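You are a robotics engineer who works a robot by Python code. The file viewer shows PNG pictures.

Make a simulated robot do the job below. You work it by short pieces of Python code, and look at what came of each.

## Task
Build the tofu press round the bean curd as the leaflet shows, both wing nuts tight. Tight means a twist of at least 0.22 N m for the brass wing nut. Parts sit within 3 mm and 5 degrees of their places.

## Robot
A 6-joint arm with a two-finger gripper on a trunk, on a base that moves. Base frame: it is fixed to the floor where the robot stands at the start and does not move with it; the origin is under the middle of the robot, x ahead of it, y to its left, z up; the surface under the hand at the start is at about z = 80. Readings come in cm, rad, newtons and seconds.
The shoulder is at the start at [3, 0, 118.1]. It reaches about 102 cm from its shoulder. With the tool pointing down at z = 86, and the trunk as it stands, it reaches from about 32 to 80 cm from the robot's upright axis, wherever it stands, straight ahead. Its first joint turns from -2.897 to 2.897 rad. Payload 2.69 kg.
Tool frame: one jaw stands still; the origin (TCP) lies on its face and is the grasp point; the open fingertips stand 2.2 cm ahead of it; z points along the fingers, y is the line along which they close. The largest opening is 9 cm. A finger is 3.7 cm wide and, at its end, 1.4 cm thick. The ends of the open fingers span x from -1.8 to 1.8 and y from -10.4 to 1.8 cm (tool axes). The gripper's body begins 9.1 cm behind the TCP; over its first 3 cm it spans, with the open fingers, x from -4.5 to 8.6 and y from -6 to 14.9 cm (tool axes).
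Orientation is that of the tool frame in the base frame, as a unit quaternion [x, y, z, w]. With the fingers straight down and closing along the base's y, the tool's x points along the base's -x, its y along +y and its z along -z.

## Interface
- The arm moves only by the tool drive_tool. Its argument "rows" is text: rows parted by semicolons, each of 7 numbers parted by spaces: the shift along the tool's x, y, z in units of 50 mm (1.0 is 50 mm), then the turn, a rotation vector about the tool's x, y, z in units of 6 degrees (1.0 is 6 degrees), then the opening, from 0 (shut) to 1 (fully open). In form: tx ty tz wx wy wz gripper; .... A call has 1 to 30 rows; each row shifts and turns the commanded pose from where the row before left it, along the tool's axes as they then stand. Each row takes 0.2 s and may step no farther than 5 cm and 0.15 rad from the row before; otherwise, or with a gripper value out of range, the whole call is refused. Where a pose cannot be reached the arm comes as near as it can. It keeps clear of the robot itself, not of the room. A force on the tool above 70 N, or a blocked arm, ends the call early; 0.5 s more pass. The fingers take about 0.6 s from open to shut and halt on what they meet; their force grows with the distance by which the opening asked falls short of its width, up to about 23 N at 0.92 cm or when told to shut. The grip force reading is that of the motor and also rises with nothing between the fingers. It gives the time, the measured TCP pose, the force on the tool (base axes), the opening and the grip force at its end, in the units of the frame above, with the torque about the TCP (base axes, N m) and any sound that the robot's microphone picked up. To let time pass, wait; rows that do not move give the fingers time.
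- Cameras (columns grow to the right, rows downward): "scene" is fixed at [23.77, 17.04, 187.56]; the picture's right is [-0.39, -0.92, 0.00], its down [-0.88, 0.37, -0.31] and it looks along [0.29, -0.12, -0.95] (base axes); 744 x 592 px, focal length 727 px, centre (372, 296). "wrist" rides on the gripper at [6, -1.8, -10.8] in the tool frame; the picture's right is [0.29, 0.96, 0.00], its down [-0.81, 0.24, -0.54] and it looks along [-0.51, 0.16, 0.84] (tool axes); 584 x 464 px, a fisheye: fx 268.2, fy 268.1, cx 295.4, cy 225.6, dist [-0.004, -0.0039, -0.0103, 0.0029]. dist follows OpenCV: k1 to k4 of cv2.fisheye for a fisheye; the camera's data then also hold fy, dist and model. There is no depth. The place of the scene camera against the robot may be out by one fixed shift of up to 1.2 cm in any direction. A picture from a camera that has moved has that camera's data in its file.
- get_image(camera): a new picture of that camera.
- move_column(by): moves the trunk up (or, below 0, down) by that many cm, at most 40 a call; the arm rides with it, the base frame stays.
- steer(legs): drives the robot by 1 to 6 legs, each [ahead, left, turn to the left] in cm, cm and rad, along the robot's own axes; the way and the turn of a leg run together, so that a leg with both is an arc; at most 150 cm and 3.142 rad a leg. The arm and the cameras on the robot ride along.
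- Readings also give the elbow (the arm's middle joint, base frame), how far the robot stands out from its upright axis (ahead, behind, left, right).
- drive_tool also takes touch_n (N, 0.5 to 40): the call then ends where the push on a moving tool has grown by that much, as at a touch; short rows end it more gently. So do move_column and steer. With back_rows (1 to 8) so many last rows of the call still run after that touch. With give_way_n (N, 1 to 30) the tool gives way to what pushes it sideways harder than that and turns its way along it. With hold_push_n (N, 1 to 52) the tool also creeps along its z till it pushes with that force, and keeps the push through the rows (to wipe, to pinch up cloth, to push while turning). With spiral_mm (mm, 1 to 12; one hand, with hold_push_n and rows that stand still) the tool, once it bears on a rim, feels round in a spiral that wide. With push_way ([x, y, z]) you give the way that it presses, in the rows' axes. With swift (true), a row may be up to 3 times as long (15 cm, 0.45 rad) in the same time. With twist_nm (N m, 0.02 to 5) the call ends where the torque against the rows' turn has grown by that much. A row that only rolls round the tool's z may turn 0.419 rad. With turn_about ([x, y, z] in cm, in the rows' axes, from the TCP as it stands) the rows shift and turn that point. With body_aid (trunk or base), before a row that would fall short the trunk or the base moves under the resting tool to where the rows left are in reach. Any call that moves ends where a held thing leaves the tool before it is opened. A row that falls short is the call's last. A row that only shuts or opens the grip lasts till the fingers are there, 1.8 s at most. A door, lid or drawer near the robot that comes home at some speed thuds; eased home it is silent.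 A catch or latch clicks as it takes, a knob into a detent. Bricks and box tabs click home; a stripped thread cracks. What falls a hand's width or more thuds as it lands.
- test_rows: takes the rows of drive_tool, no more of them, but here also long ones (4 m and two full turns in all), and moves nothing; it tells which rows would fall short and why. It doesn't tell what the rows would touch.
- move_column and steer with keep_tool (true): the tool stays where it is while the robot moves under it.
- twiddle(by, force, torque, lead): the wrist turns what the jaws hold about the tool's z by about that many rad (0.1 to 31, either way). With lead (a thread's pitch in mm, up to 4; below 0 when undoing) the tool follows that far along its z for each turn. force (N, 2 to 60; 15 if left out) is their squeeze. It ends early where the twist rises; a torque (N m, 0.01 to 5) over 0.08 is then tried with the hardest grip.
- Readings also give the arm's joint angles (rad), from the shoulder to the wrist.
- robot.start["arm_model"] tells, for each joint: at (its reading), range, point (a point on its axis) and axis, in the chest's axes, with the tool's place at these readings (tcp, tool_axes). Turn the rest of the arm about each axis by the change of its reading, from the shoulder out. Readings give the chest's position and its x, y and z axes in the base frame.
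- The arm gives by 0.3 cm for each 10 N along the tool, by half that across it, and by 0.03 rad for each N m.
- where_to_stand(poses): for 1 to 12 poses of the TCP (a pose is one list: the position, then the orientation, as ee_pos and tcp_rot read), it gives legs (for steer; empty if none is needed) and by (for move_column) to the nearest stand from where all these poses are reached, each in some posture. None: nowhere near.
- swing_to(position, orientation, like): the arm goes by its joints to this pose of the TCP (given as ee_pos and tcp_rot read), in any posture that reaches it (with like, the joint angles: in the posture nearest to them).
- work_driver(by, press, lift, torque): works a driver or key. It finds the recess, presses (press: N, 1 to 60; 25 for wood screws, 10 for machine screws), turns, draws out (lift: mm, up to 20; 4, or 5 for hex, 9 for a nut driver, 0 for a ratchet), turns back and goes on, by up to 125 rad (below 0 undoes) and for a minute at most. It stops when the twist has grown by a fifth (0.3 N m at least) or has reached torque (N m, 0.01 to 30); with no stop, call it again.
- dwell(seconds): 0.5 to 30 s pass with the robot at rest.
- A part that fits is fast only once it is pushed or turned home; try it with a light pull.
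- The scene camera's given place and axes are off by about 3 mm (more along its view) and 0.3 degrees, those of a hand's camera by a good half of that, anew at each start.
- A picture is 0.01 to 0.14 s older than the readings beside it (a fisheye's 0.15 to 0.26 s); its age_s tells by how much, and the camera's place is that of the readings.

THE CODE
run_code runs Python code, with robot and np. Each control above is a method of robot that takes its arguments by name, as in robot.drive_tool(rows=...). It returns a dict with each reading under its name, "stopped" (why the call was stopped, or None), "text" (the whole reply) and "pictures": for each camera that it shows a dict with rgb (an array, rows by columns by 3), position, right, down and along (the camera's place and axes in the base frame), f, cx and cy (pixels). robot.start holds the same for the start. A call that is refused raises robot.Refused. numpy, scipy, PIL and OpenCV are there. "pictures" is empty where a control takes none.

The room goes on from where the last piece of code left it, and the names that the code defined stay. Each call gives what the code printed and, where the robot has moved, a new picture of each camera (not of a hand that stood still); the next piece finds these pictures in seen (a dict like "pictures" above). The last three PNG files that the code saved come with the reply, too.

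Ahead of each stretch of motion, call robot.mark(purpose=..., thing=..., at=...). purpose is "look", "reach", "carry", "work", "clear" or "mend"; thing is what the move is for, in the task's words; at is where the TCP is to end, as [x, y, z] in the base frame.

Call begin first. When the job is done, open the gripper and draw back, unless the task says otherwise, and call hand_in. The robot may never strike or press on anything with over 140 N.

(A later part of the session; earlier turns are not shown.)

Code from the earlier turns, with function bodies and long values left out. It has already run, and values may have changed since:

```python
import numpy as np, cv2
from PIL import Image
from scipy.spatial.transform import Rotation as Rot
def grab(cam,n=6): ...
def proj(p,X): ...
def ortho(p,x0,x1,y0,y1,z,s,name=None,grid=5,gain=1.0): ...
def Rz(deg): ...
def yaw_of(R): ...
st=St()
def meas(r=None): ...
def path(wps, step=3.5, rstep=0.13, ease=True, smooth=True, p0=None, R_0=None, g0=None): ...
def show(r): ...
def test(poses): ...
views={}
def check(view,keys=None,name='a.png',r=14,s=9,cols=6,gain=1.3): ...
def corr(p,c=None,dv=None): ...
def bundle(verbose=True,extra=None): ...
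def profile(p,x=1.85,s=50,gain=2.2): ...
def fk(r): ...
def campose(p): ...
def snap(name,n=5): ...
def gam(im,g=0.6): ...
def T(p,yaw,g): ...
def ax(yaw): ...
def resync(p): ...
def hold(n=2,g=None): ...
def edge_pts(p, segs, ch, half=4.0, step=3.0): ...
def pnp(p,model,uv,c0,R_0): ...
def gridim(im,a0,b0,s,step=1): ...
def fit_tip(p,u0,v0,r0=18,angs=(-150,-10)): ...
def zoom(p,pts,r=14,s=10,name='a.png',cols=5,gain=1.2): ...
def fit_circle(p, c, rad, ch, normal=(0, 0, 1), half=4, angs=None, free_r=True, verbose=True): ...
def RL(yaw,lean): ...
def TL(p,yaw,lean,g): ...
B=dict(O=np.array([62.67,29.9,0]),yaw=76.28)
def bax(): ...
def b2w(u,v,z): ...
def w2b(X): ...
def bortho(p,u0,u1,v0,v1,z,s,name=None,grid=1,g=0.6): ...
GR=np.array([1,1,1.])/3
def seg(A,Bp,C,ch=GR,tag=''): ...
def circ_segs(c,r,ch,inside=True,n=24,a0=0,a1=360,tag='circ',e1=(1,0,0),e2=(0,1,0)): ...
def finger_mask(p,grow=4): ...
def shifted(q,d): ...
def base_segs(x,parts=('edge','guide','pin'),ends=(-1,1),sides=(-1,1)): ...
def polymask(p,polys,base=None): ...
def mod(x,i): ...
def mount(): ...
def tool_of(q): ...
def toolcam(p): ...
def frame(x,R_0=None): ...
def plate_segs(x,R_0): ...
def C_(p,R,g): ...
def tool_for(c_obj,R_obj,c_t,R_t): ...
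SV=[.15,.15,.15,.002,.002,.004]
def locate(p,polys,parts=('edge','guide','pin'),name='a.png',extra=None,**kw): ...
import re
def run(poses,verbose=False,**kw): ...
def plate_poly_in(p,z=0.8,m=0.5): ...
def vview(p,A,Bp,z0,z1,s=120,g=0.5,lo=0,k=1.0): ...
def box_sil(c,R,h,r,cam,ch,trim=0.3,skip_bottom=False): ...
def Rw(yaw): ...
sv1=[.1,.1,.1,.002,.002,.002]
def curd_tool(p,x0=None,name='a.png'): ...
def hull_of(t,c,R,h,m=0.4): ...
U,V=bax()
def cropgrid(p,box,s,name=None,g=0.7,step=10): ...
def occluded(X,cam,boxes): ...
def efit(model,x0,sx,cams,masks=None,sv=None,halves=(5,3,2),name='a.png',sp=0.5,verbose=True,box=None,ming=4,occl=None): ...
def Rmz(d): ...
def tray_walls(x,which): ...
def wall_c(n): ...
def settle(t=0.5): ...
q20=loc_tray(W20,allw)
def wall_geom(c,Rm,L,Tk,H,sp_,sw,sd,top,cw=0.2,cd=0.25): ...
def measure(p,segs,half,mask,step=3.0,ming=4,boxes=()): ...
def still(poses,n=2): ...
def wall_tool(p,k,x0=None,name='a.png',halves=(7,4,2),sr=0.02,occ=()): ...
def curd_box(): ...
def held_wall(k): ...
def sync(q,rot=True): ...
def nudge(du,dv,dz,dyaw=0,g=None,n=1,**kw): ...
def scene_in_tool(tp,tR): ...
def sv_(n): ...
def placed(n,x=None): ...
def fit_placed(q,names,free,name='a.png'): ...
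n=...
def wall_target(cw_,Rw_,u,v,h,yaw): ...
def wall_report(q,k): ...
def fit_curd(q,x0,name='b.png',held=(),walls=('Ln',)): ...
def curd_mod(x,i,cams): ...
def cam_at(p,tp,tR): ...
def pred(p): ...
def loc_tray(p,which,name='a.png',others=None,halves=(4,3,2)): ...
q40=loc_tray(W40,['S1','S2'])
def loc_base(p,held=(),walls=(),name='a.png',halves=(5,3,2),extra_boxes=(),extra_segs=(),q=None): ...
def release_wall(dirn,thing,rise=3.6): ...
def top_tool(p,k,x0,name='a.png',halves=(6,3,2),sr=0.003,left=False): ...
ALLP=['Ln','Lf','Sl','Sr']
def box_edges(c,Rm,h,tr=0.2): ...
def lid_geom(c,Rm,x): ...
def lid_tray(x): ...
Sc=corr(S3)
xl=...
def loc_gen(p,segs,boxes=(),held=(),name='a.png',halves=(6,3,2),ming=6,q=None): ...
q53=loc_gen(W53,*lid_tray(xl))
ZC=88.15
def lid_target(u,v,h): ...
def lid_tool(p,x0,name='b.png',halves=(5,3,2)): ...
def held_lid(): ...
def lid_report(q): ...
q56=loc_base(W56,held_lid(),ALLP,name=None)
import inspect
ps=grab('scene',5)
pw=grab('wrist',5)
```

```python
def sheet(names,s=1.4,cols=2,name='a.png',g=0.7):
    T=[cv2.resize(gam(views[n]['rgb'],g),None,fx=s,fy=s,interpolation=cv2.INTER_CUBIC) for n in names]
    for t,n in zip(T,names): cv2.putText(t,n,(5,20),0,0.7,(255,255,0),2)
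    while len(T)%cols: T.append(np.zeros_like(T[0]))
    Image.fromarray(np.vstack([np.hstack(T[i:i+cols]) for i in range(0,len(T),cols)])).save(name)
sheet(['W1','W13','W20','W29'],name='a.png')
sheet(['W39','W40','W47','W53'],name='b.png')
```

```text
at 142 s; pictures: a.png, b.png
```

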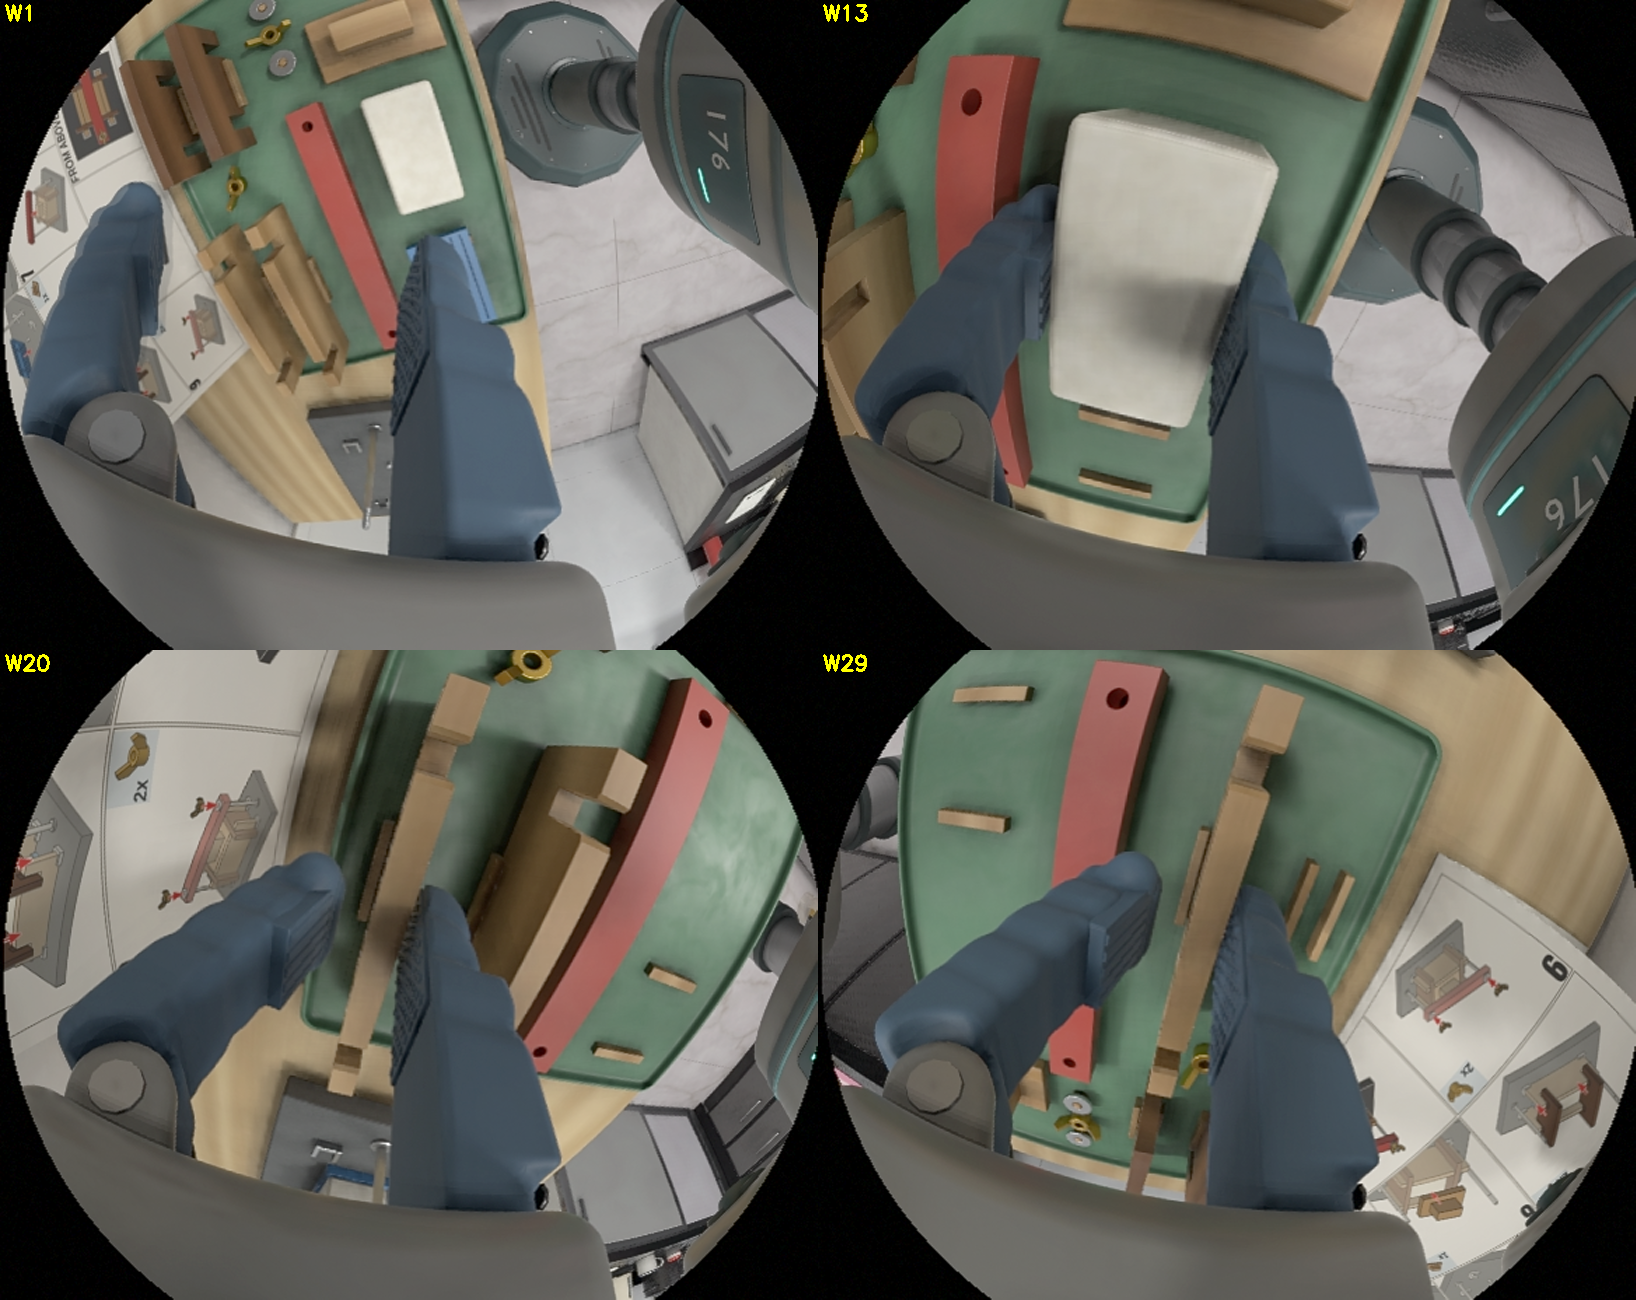

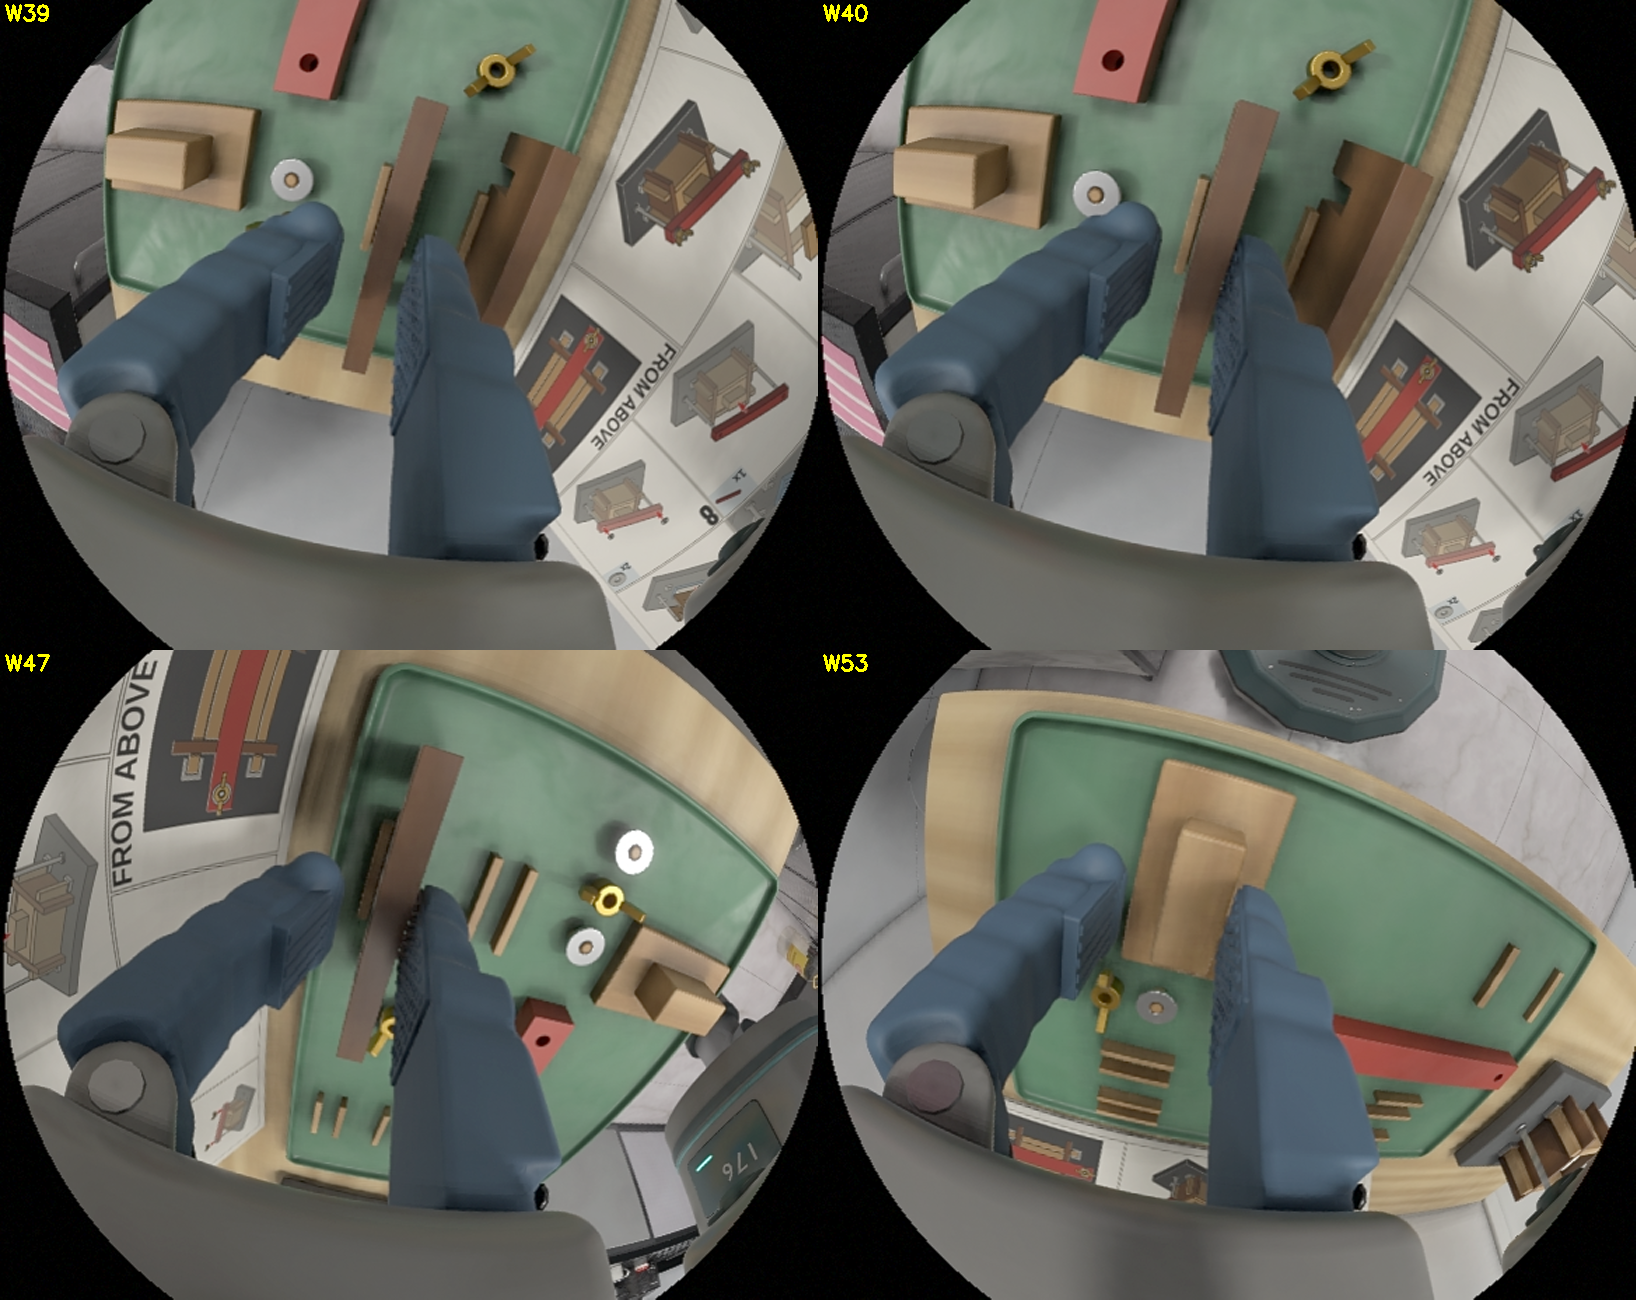

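```python
RED=np.array([1,-1,0.]); BR=np.array([0.6,0.2,0.2])
def bar_geom(c,R,x,cam=None,bottom=True):
    # c: centre of the top face; R: bar axes (x along, z up)
    S=[]; L,W,H=x['L'],x['W'],x['H']; P=lambda a,b,d:c+R.apply([a,b,d])
    Cc=R.inv().apply(cam['position']-c)
    for e in(-1,1):
        vis=e*Cc[1]>W
        S.append(seg(P(-L+.3,e*W,0),P(L-.3,e*W,0),P(0,0,0),BR if vis else RED,'top'))
        S.append(seg(P(-L+.3,e*W,-H),P(L-.3,e*W,-H),P(0,e*W,-H/2),RED if vis and bottom else (0,0,0),'bot'))
        vis=e*Cc[0]>L
        S.append(seg(P(e*L,-W+.2,0),P(e*L,W-.2,0),P(0,0,0),BR if vis else RED,'top'))
        S.append(seg(P(e*L,-W+.2,-H),P(e*L,W-.2,-H),P(e*L,0,-H/2),RED if vis and bottom else (0,0,0),'bot'))
        S+=circ_segs(P(e*x['h'],0,0),x['r'],BR,inside=False,n=16,e1=R.apply([1,0,0]),e2=R.apply([0,1,0]))
    return S
xbar=dict(cx=50.265,cy=-3.09,cz=82.25,a=82.7,L=12.5,W=1.6,H=2.0,h=10.8,r=0.5)
vs=[corr(views['W13']),q20,corr(views['W29']),q40,corr(views['W47']),q53,Sc]
def boxes_for(i):
    return []
def mk(p,polys): return polymask(p,[np.int32(np.array(a)/1.4) for a in polys])
ms=[mk(vs[0],[[(240,105),(470,130),(400,440),(225,410)]]),
    mk(vs[1],[[(545,90),(650,100),(650,180),(610,210),(520,380),(470,330)]]),
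    finger_mask(vs[2]),finger_mask(vs[3]),finger_mask(vs[4]),finger_mask(vs[5]),finger_mask(Sc)]
xbar,csb=efit(lambda x,i:bar_geom(np.array([x['cx'],x['cy'],x['cz']]),Rot.from_euler('z',x['a'],degrees=True),x,vs[i]),xbar,dict(cx=.3,cy=.3,cz=.3,a=1,L=.5,W=.3,H=.3,h=.1,r=.2),vs,ms,sv=[SV]*6+[None],halves=(5,3,2),name='a.png',ming=6)
```

```text
cx=50.258(0.019) cy=-3.067(0.023) cz=82.352(0.069) a=82.675(0.051) L=12.529(0.025) W=1.492(0.004) H=1.924(0.013) h=10.824(0.021) r=0.486(0.004) | n [133, 199, 135, 57, 42, 156, 176] med res 0.06
  view 0 dp [-0.017 -0.041 -0.121] dr [-0.0001  0.0001  0.0009] sd [0.032 0.04  0.066]
  view 1 dp [0.024 0.036 0.143] dr [0.0002 0.0015 0.0008] sd [0.047 0.057 0.066]
  view 2 dp [ 0.313  0.185 -0.063] dr [ 0.001  -0.0006 -0.0003] sd [0.042 0.048 0.065]
  view 3 dp [-0.023  0.04   0.156] dr [ 0.0002  0.0004 -0.0005] sd [0.044 0.046 0.079]
  view 4 dp [ 0.027 -0.073 -0.063] dr [-0.0003 -0.0002  0.0005] sd [0.081 0.09  0.097]
  view 5 dp [ 0.046 -0.019  0.068] dr [ 0.0008 -0.0001 -0.0033] sd [0.064 0.104 0.082]
at 142 s; pictures: a.png
```

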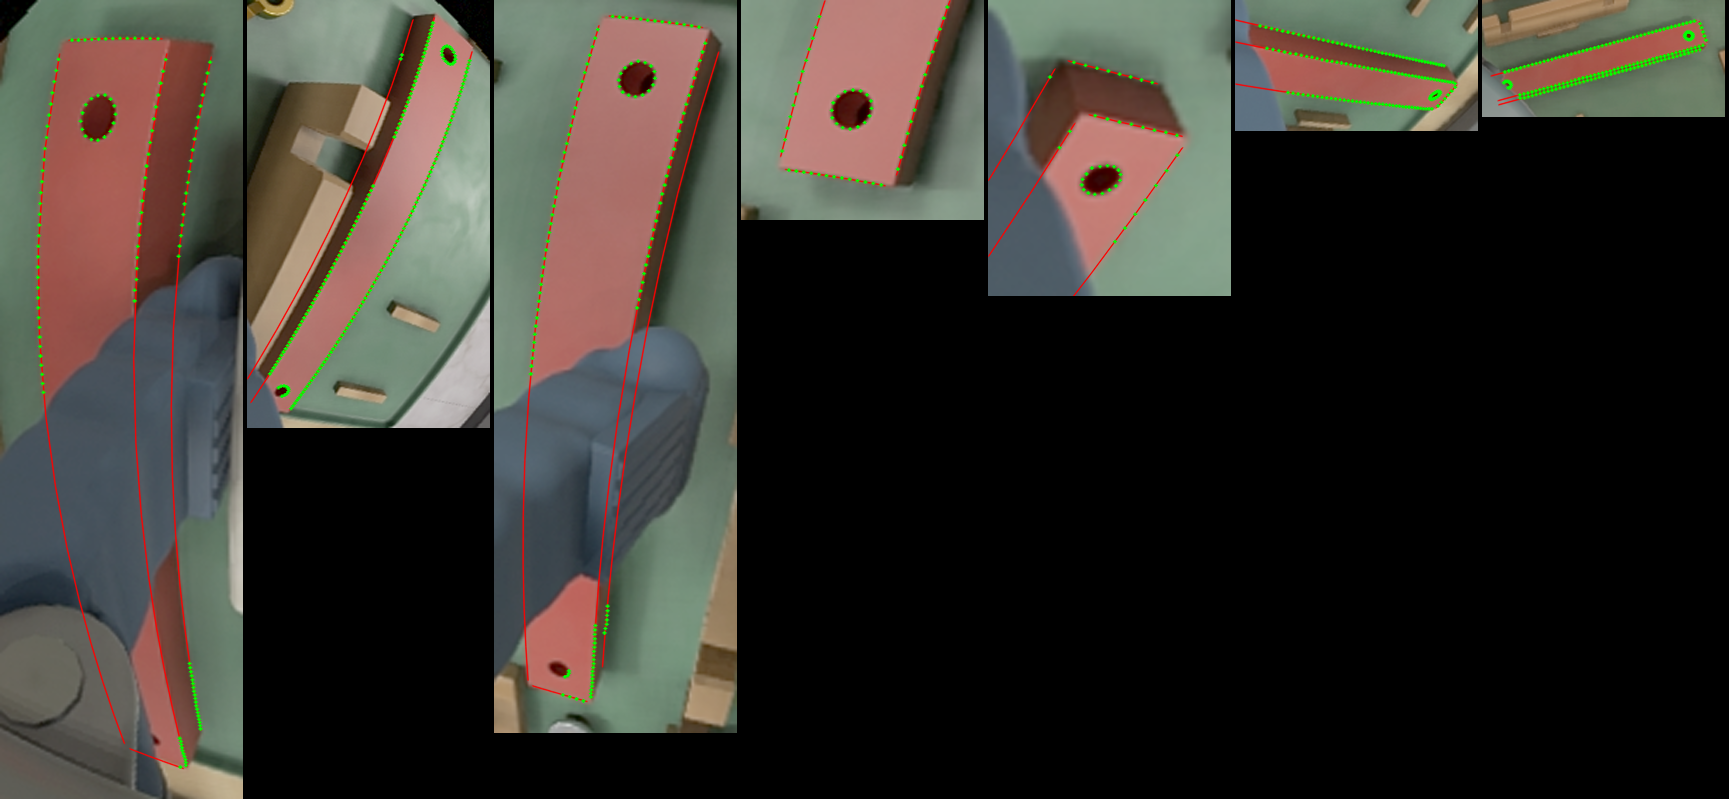

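```python
T=[]
for k in views:
    p=views[k]
    if 'tp' not in p: continue
    q=globals().get('q'+k[1:]) or corr(p)
    for e in(-1,1):
        X=b2w(e*10.8,0,96.0); u=proj(q,X); d=np.linalg.norm(X-q['position'])
        if 10<u[0]<574 and 5<u[1]<459 and not finger_mask(q)[int(u[1]),int(u[0])] and d<26:
            print(k,e,u.round(0),'d %.1f'%d,'elev %.0f'%np.degrees(np.arcsin((q['position'][2]-96)/d)))
            n=(q['position']-X)[:2]; n/=np.linalg.norm(n); t=np.array([-n[1],n[0]])
            im=vview(q,X[:2]-1.0*t,X[:2]+1.0*t,92.5,97.8,s=80,g=0.7); cv2.putText(im,k+' %d'%e,(50,415),0,0.5,(255,0,0),2); T.append(im[:424,:160])
n=11
T=[np.pad(t,((0,424-t.shape[0]),(0,160-t.shape[1]),(0,0))) for t in T]
while len(T)%n: T.append(np.zeros_like(T[0]))
Image.fromarray(np.vstack([np.hstack(T[i:i+n]) for i in range(0,len(T),n)])).save('a.png')
```

```text
W27 1 [175. 351.] d 18.9 elev 27
Traceback (most recent call last):
  File "code90", line 11, in <module>
    im=vview(q,X[:2]-1.0*t,X[:2]+1.0*t,92.5,97.8,s=80,g=0.7); cv2.putText(im,k+' %d'%e,(50,415),0,0.5,(255,0,0),2); T.append(im[:424,:160])
  File "code29", line 4, in vview
    im=gam(planeview(p,[A[0],A[1],z1],e,[0,0,-1],L,z1-z0,s),g); im=np.clip((im.astype(float)-lo)*k,0,255).astype(np.uint8); ov=im.copy()
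           ~~~~~~~~~^^^^^^^^^^^^^^^^^^^^^^^^^^^^^^^^^^^^^^^
  File "code2", line 44, in planeview
    X=np.asarray(O,float)+a[None,:,None]*np.asarray(U,float)+b[:,None,None]*np.asarray(V,float)
      ~~~~~~~~~~~~~~~~~~~^~~~~~~~~~~~~~~~~~~~~~~~~~~~~~~~~~~
ValueError: operands could not be broadcast together with shapes (3,) (1,159,2)
at 142 s; pictures: none, as the robot has not moved
```

```python
T=[]
for k in views:
    p=views[k]
    if 'tp' not in p: continue
    q=globals().get('q'+k[1:]) or corr(p)
    for e in(-1,1):
        X=b2w(e*10.8,0,96.0); u=proj(q,X); d=np.linalg.norm(X-q['position'])
        if 10<u[0]<574 and 5<u[1]<459 and not finger_mask(q)[int(u[1]),int(u[0])] and d<26:
            print(k,e,u.round(0),'d %.1f'%d,'elev %.0f'%np.degrees(np.arcsin((q['position'][2]-96)/d)))
            n=(q['position']-X)[:2]; n/=np.linalg.norm(n); t=np.array([-n[1],n[0],0])
            im=vview(q,X-1.0*t,X+1.0*t,92.5,97.8,s=80,g=0.7); cv2.putText(im,k+' %d'%e,(50,415),0,0.5,(255,0,0),2); T.append(im[:424,:160])
n=11
T=[np.pad(t,((0,424-t.shape[0]),(0,160-t.shape[1]),(0,0))) for t in T]
while len(T)%n: T.append(np.zeros_like(T[0]))
Image.fromarray(np.vstack([np.hstack(T[i:i+n]) for i in range(0,len(T),n)])).save('a.png')
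```

```text
W27 1 [175. 351.] d 18.9 elev 27
W38 -1 [175. 355.] d 19.0 elev 25
W41 -1 [ 39. 146.] d 21.1 elev 37
W41 1 [359. 216.] d 15.3 elev 56
W42 -1 [ 25. 157.] d 19.9 elev 33
W42 1 [370. 236.] d 14.0 elev 51
W43 1 [382. 269.] d 12.2 elev 44
W44 1 [406. 334.] d 10.1 elev 29
W45 1 [377. 266.] d 12.1 elev 45
W48 -1 [367. 212.] d 15.0 elev 56
W48 1 [ 40. 138.] d 20.7 elev 37
W49 -1 [372. 240.] d 12.9 elev 51
W50 -1 [381. 264.] d 12.2 elev 45
W51 -1 [408. 331.] d 9.7 elev 30
W52 -1 [378. 261.] d 11.7 elev 46
W54 1 [226. 349.] d 19.2 elev 29
W55 1 [225. 359.] d 19.2 elev 27
at 142 s; pictures: a.png
```

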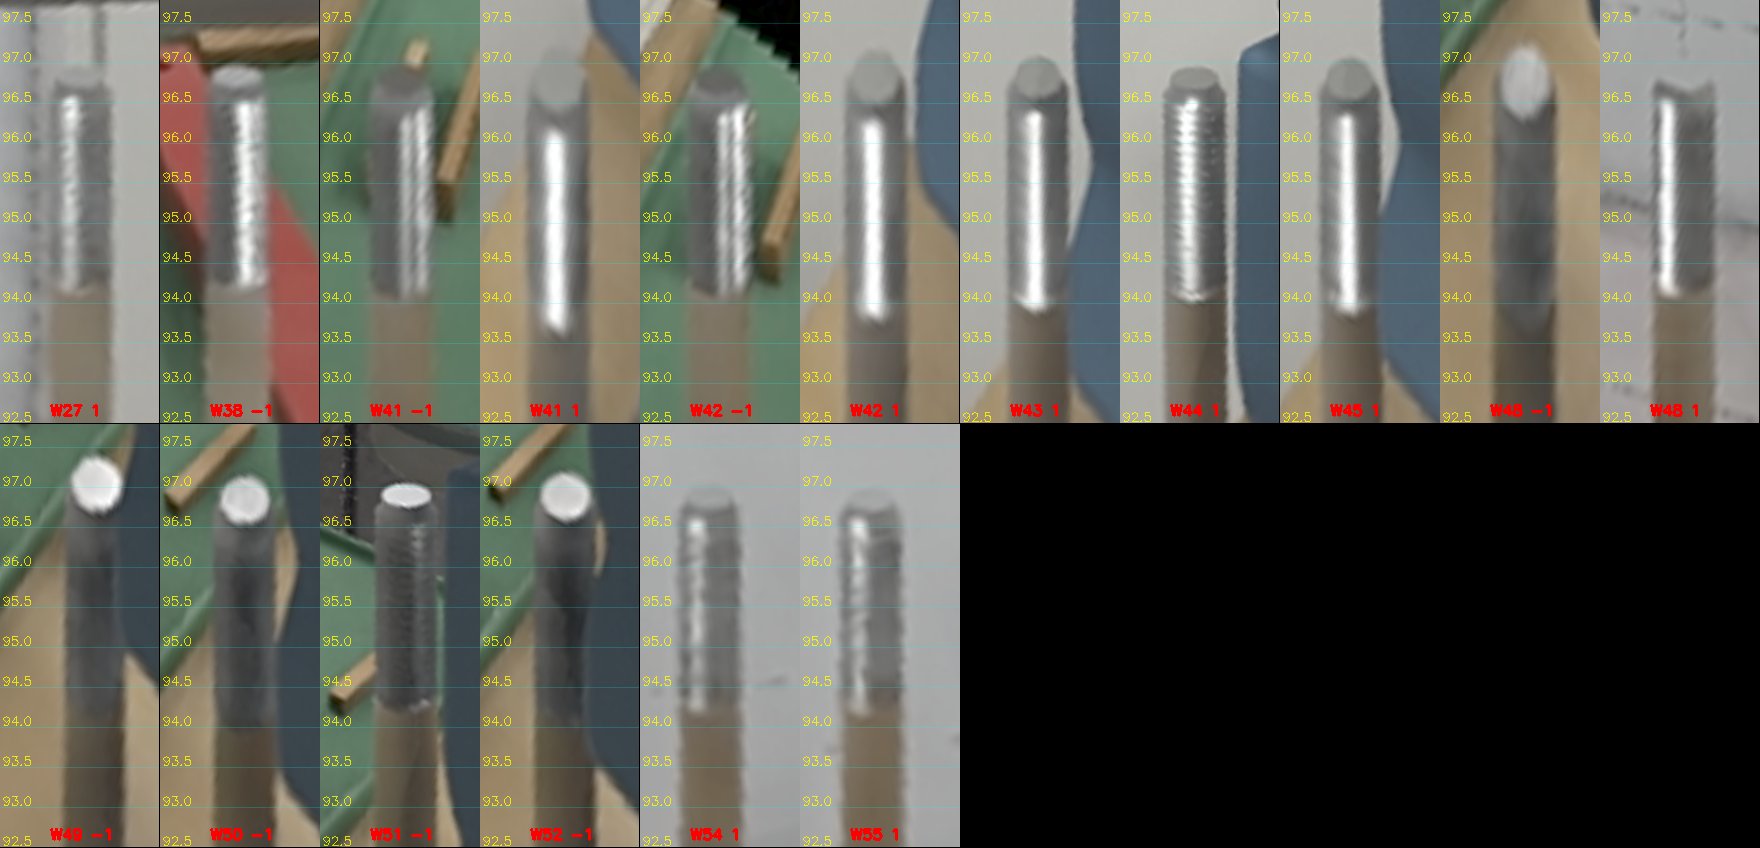

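```python
tp,tR=sync(q56,rot=False); print(st.d, st.dR.as_rotvec(degrees=True))
Rb=Rot.from_euler('z',xbar['a'],degrees=True); cb=np.array([xbar['cx'],xbar['cy'],82.3])
tx,ty=ax(xbar['a']); OFF=2.5
pg=cb+OFF*tx+(1.5+0.08+0.2)*ty; pg[2]=82.62
print('grip at',pg,tx,ty)
robot.mark(purpose='clear',thing='lid',at=[float(a) for a in (tp-0.25*V+[0,0,3.2])])
Rt=st.dR*st.R
ps=[(st.p.copy(),st.R,0.46)]+path([C_(tp-0.25*V+[0,0,0.8],Rt,0.46),C_(tp-0.3*V+[0,0,3.2],Rt,0.46)],step=2.0,g0=0.46)
r=run(ps)
robot.mark(purpose='reach',thing='red bar',at=[float(a) for a in pg])
ps=path([C_([50.3,25,95.6],Rz(78),0.46),C_([48.8,10,92],Rz(81),0.46),C_(pg+[0,0.6,5.5],Rz(xbar['a']),0.46),C_(pg+[0,0,3.0],Rz(xbar['a']),0.46)])
r=run(still(ps)); p=snap('W57')
```

```text
[-0.27840597  0.09893758  0.47133616] [0. 0. 0.]
grip at [48.1737124  -5.32013013 82.62      ] [-0.12748946 -0.99183993  0.        ] [-0.99183993  0.12748946  0.        ]
t 143.5 pos [61.09 29.99 95.33] yaw 76.19 lean [0.0007 0.0056] err [-0.03 -0.15  0.37] F [-0.2, -1.0, 0.0] T [0.0, 0.03, 0.0] w 4.11 ff 0.0 stop None
    joints allow a turn about the tool's z of [3.84, -2.094]
t 147.6 pos [48.53 -5.57 85.25] yaw 82.87 lean [0.0048 0.0096] err [ 0.08 -0.15  0.1 ] F [-0.4, -0.1, -0.3] T [0.03, -0.02, 0.03] w 4.11 ff 0.1 stop None
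    mean force [0.01, 0.15, -0.01]
    joints allow a turn about the tool's z of [4.538, -1.396]
W57 cam-tcp [48.53 -5.45 85.44] yaw 82.86 lean [0.0057 0.0081] -cmd [ 0.08 -0.04  0.3 ] -ee [0.   0.12 0.19]
at 148 s; pictures: scene, wrist
```

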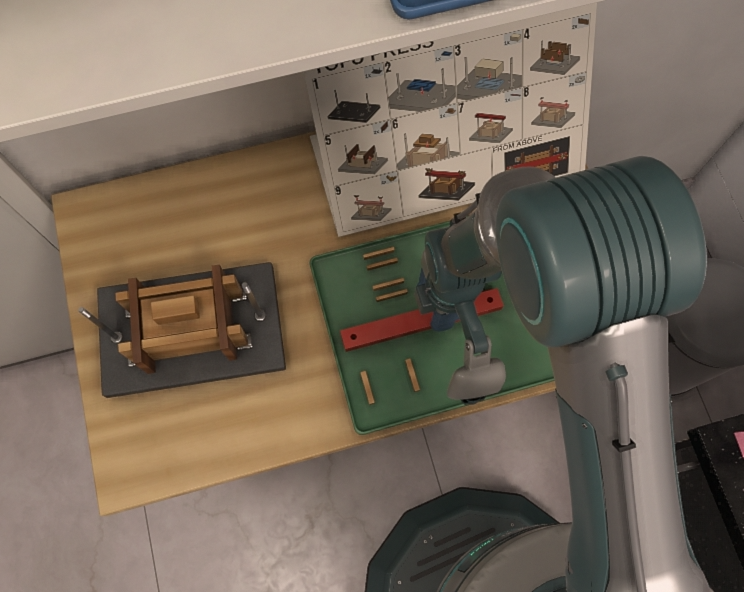

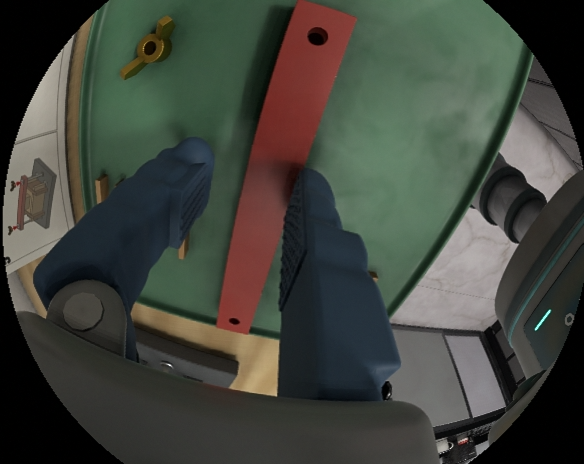

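```python
S4=grab('scene',6); Sc4=corr(S4)
xbar.update(L=12.5,W=1.49,h=10.8,r=0.485,H=1.95)
q0=pred(p); Sg=bar_geom(cb,Rb,xbar,q0)
q57=loc_gen(p,Sg,name='a.png',halves=(8,4,2))
tp,tR=tool_of(q57); print('bar in tool',tR.inv().apply(cb-tp).round(2),(tR.inv()*Rb).as_euler('xyz',degrees=True).round(2), 'lean',tR.apply([0,0,1]).round(4))
cropgrid(Sc4,(70,240,310,410),6,'b.png',step=1000);
```

```text
| n [246] med res 0.10
  view 0 dp [ 0.438 -0.201 -0.353] dr [ 0.0026 -0.0016  0.0026] sd [0.027 0.024 0.02 ]
tool [48.61 -5.5  85.28] yaw 83.01 -cmd [ 0.16 -0.08  0.13]
bar in tool [-2.58 -1.32  3.02] [-179.67   -0.66 -179.67] lean [ 0.0072  0.0108 -0.9999]
at 148 s; pictures: a.png, b.png
```

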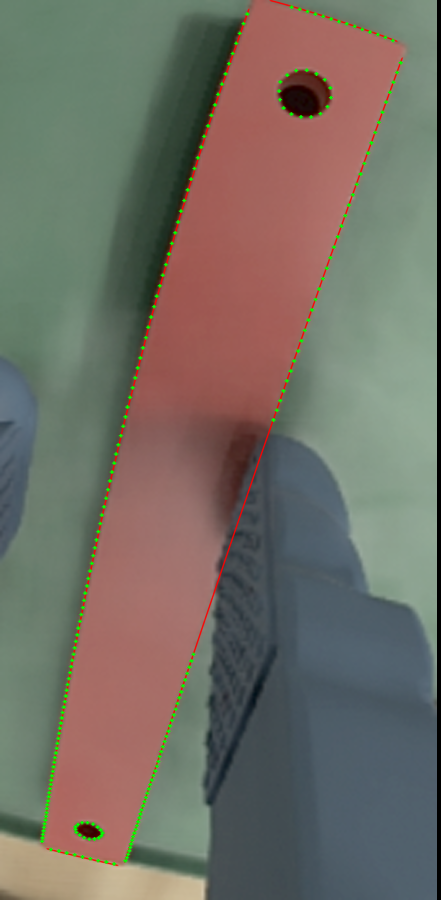

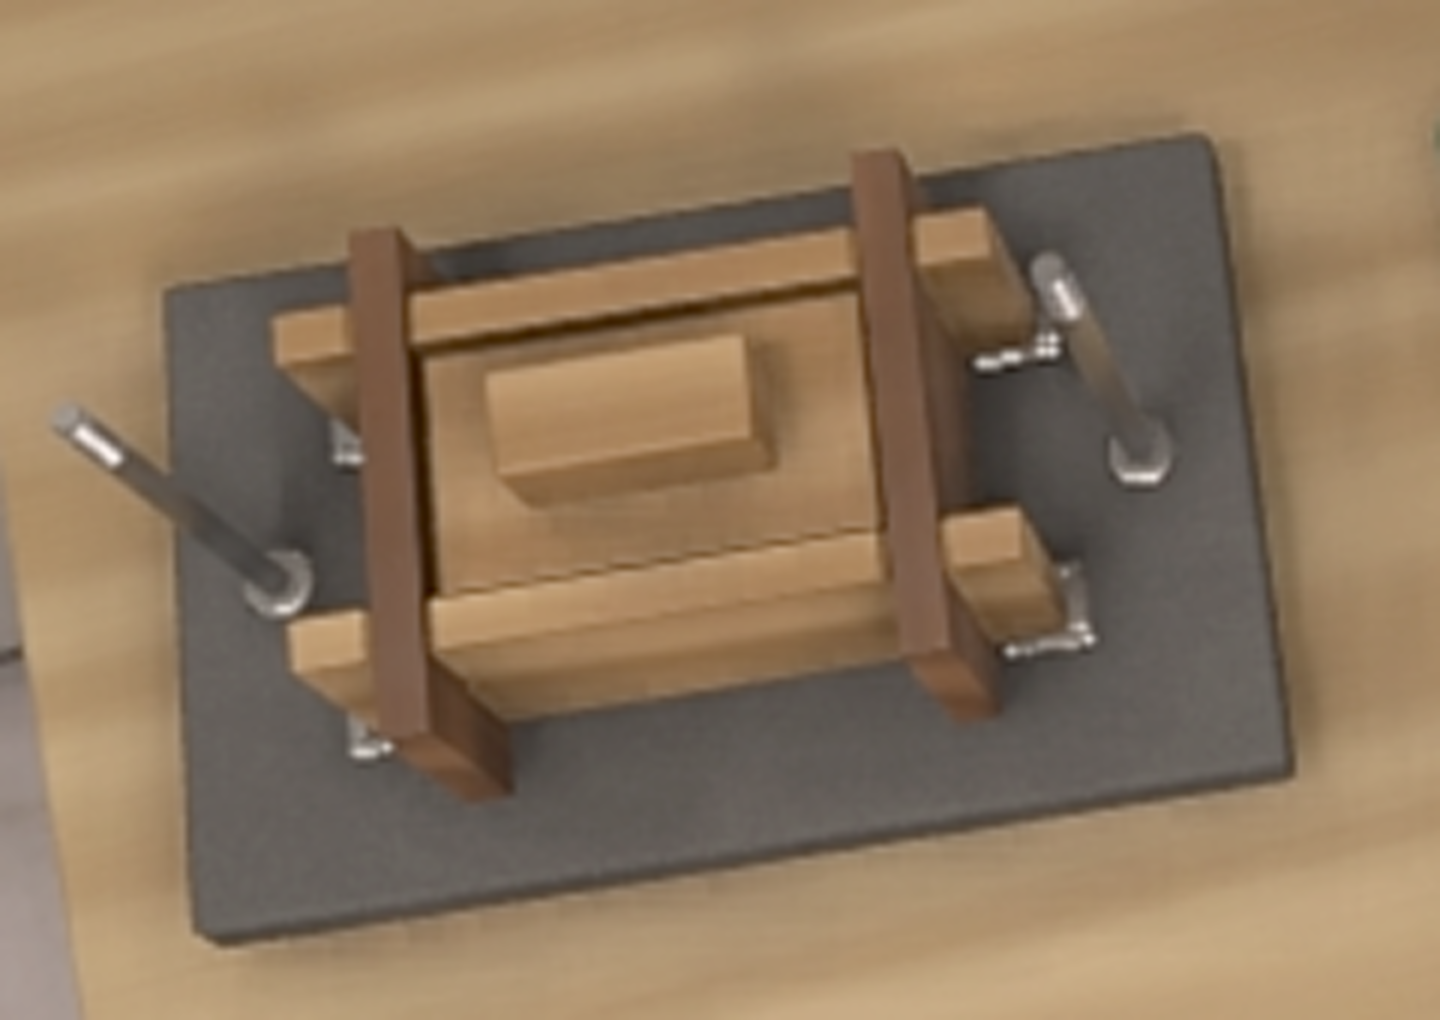

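```python
tp,tR=sync(q57,rot=False)
p1=st.p+0.42*ty; ps=[(p1+[0,0,-0.5],st.R,0.46),(p1+[0,0,-1.5],st.R,0.46),(p1+[0,0,-2.3],st.R,0.46),(p1+[0,0,-2.72],st.R,0.44)]
r=run(ps,touch_n=4); settle(); p=snap('W58')
q0=pred(p); q58=loc_gen(p,bar_geom(cb,Rb,xbar,q0),name='a.png',halves=(8,4,2))
tp,tR=tool_of(q58); print('bar in tool',tR.inv().apply(cb-tp).round(2),(tR.inv()*Rb).as_euler('xyz',degrees=True).round(2), 'lean',tR.apply([0,0,1]).round(4))
```

```text
t 149.4 pos [48.17 -5.55 82.76] yaw 83.03 lean [0.0007 0.0113] err [ 0.13 -0.18  0.33] F [0.0, -0.1, 0.1] T [0.02, 0.02, -0.01] w 3.91 ff 0.1 stop None
    joints allow a turn about the tool's z of [4.538, -1.396]
t 149.9 pos [48.17 -5.55 82.77] yaw 83.03 lean [0.0007 0.0113] err [ 0.13 -0.18  0.34] F [0.0, 0.8, 0.1] T [0.0, 0.0, -0.02] w 3.91 ff 0.1 stop None
    mean force [0.2, 0.04, 0.07]
W58 cam-tcp [48.26 -5.37 82.74] yaw 82.86 lean [0.0005 0.0117] -cmd [ 0.23 -0.    0.31] -ee [ 0.09  0.18 -0.03]
 | n [261] med res 0.06
  view 0 dp [ 0.044 -0.013 -0.005] dr [ 0.0018 -0.0003  0.001 ] sd [0.022 0.016 0.015]
tool [48.24 -5.44 82.57] yaw 82.92 -cmd [ 0.2  -0.07  0.14]
bar in tool [-2.6  -1.71  0.3 ] [ 179.94   -0.77 -179.75] lean [ 7.000e-04  1.350e-02 -9.999e-01]
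at 150 s; pictures: scene, wrist, a.png
```

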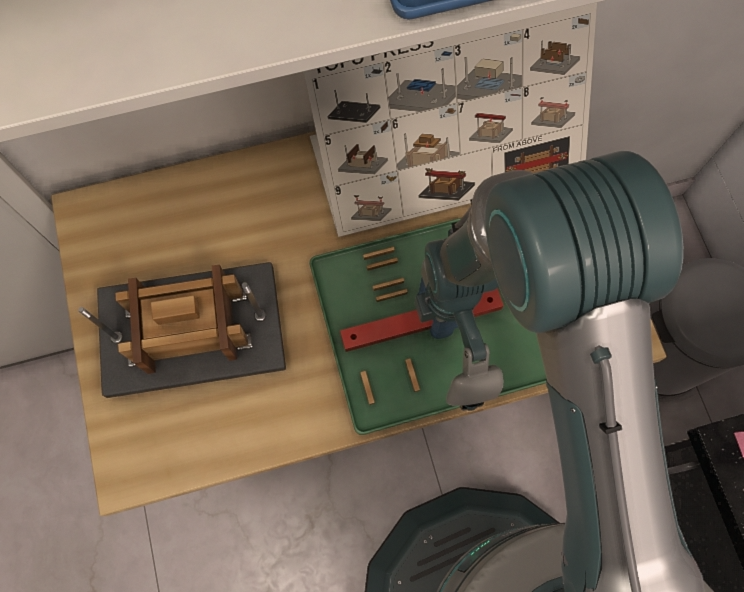

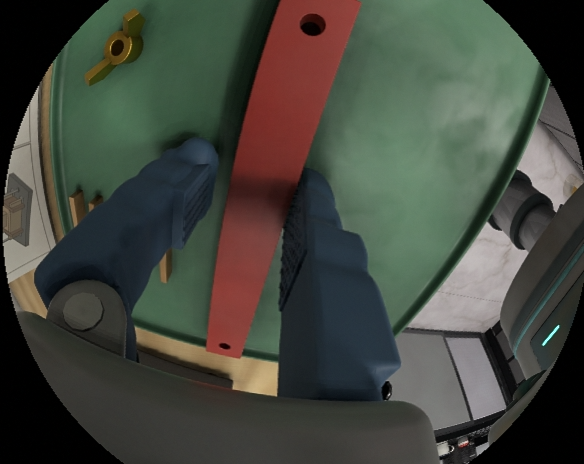

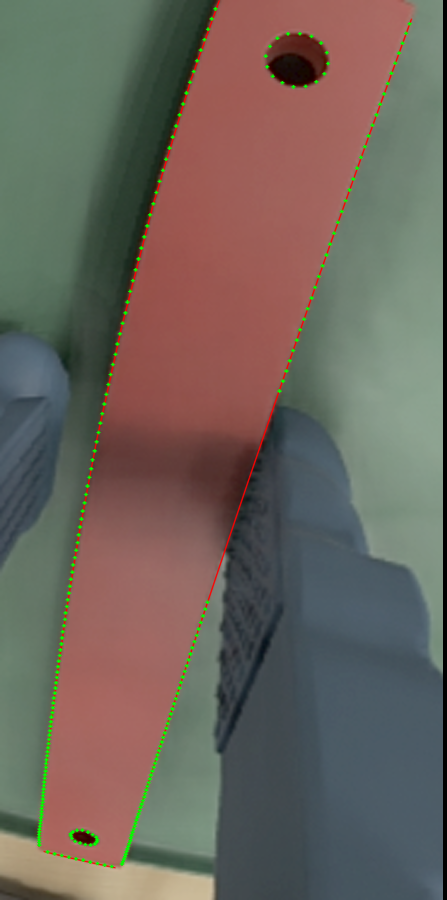

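```python
sync(q58,rot=False)
r=run([(st.p-0.05*ty,st.R,0.36),(st.p-0.05*ty,st.R,0.2),(st.p-0.05*ty,st.R,0.2)])
robot.mark(purpose='carry',thing='red bar',at=[float(a) for a in b2w(-2.6,-1.58,94.7)])
r=run(still([(st.p+[0,0,z],st.R,0.2) for z in(0.4,1.3,2.6,4.0)],3)); p=snap('W59')
def bar_tool(p,x0,name='a.png',halves=(6,3,2)):
    t=toolcam(p); R_0=Rot.from_euler('y',180,degrees=True)
    x,_=efit(lambda x,i:bar_geom(*frame(x,R_0),xbar,t),x0,dict(cx=.3,cy=.3,cz=.3,rx=.03,ry=.03,rz=.03),[t],[finger_mask(p,2)],halves=halves,name=name,ming=6)
    print('rot deg',np.degrees([x['rx'],x['ry'],x['rz']]).round(2)); return x,*frame(x,R_0)
xbt,cbt,Rbt=bar_tool(p,dict(cx=-2.6,cy=-1.58,cz=0.3,rx=0,ry=0.0,rz=0))
```

```text
t 151.2 pos [48.14 -5.52 82.74] yaw 82.87 lean [0.0077 0.0094] err [ 0.05 -0.15  0.31] F [-0.3, -0.2, 0.6] T [-0.16, 0.06, 0.01] w 2.91 ff 23.1 stop None
    mean force [-0.19, -0.61, 0.3]
    joints allow a turn about the tool's z of [4.538, -1.396]
t 152.6 pos [48.   -5.53 86.76] yaw 82.94 lean [0.0075 0.0066] err [-0.09 -0.16  0.33] F [-0.1, 0.0, -0.5] T [-0.03, 0.02, 0.01] w 2.91 ff 22.8 stop None
    mean force [0.18, 0.62, -0.58]
    joints allow a turn about the tool's z of [4.538, -1.396]
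W59 cam-tcp [48.   -5.31 86.67] yaw 82.82 lean [0.0085 0.0078] -cmd [-0.09  0.06  0.24] -ee [-0.    0.22 -0.09]
cx=-2.600(0.012) cy=-1.601(0.004) cz=0.271(0.010) rx=0.003(0.016) ry=0.011(0.001) rz=0.001(0.000) | n [242] med res 0.06
rot deg [0.16 0.62 0.08]
at 153 s; pictures: scene, wrist, a.png
```

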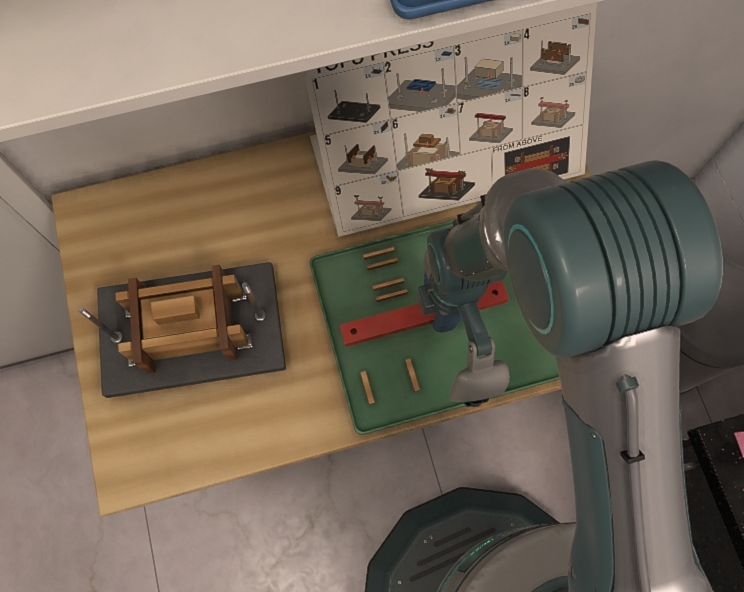

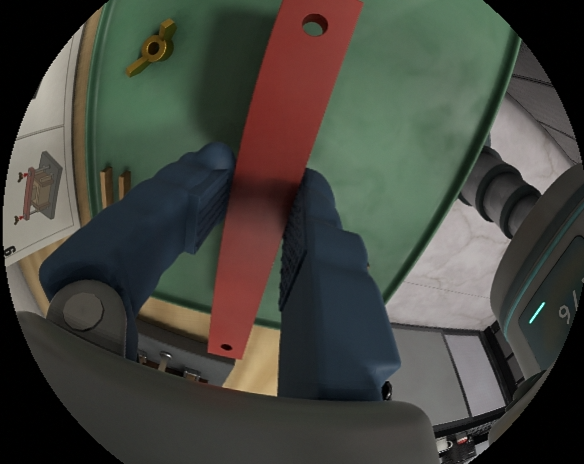

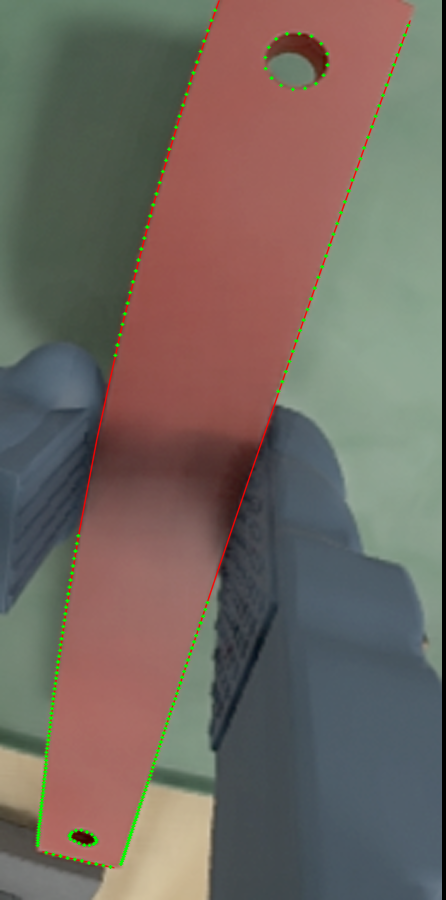

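```python
st.d=np.array([-0.2,0.25,0.05]); 
RB=Rot.from_euler('z',B['yaw'],degrees=True)
pt,Rt=tool_for(cbt,Rbt,b2w(-0.2,-0.15,99.55),RB); print(pt,w2b(pt),yaw_of(Rt),Rt.apply([0,0,1]))
Rt=Rot.from_rotvec([-0.004,0,0])*Rt; print(Rt.apply([0,0,1]))
ps=path([C_([48.5,-2,93],Rz(81.5),0.2),C_([50.5,8,99.9],Rz(79),0.2),C_(pt-3*U-1.5*V+[0,0,0.15],Rt,0.2),C_(pt,Rt,0.2)],step=3.0)
test(ps)
r=run(still(ps,3)); p=snap('W60')
xbt,cbt,Rbt=bar_tool(p,xbt,name=None)
def held_bar(): return [(cbt+Rbt.apply([0,0,-1.0]),Rbt,[12.5,1.5,1.0])]
lidb=[(b2w(0,0,ZC+0.6),Rmz(B['yaw']),[xl['L'],xl['W'],0.6]),(b2w(0,0,ZC+2.7),Rmz(B['yaw']),[xl['l'],xl['w'],1.5])]
q60=loc_base(p,held_bar(),ALLP,extra_boxes=lidb,halves=(6,3,2))
def bar_report(q):
    tp,tR=tool_of(q); c=tp+tR.apply(cbt); R=tR*Rbt
    print('bar top centre',w2b(c).round(2),'rot',(RB.inv()*R).as_euler('xyz',degrees=True).round(2))
    for e in(-1,1): print('  hole',e,'bottom',(w2b(c+R.apply([e*10.8,0,-2.0]))-[e*10.8,0,0]).round(2))
bar_report(q60)
```

```text
[60.29411614 27.55765432 99.79719796] [-2.80516603 -1.74616948 99.79719796] 76.20118230698536 [-1.21922330e-04  1.11168464e-02 -9.99938199e-01]
[-1.21922330e-04  7.11701532e-03 -9.99974666e-01]
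every row is in reach
t 157.1 pos [ 60.5   26.92 100.3 ] yaw 76.19 lean [0.0073 0.0134] err [ 0.01 -0.39  0.55] F [0.3, -0.1, -1.6] T [-0.02, 0.02, 0.0] w 2.91 ff 22.8 stop None
    mean force [-0.14, 0.1, -0.92]
    joints allow a turn about the tool's z of [3.84, -2.094]
W60 cam-tcp [ 60.51  27.34 100.44] yaw 76.12 lean [0.0072 0.0127] -cmd [0.01 0.04 0.69] -ee [0.01 0.42 0.14]
cx=-2.590(0.012) cy=-1.595(0.004) cz=0.288(0.011) rx=0.003(0.016) ry=0.010(0.001) rz=0.001(0.000) | n [237] med res 0.07
rot deg [0.18 0.6  0.07]
 | n [187] med res 0.11
  view 0 dp [-0.038 -0.222  0.424] dr [-0.0022 -0.0041  0.0016] sd [0.028 0.032 0.019]
tool [ 60.29  27.31 100.21] in base [ -3.04  -1.69 100.21] yaw 76.21 -cmd [-0.2   0.    0.46]
bar top centre [-0.45 -0.1  99.97] rot [-0.66 -0.14  0.02]
  hole -1 bottom [-4.400e-01 -7.000e-02  9.794e+01]
  hole 1 bottom [-4.400e-01 -8.000e-02  9.799e+01]
at 157 s; pictures: scene, wrist, a.png
```

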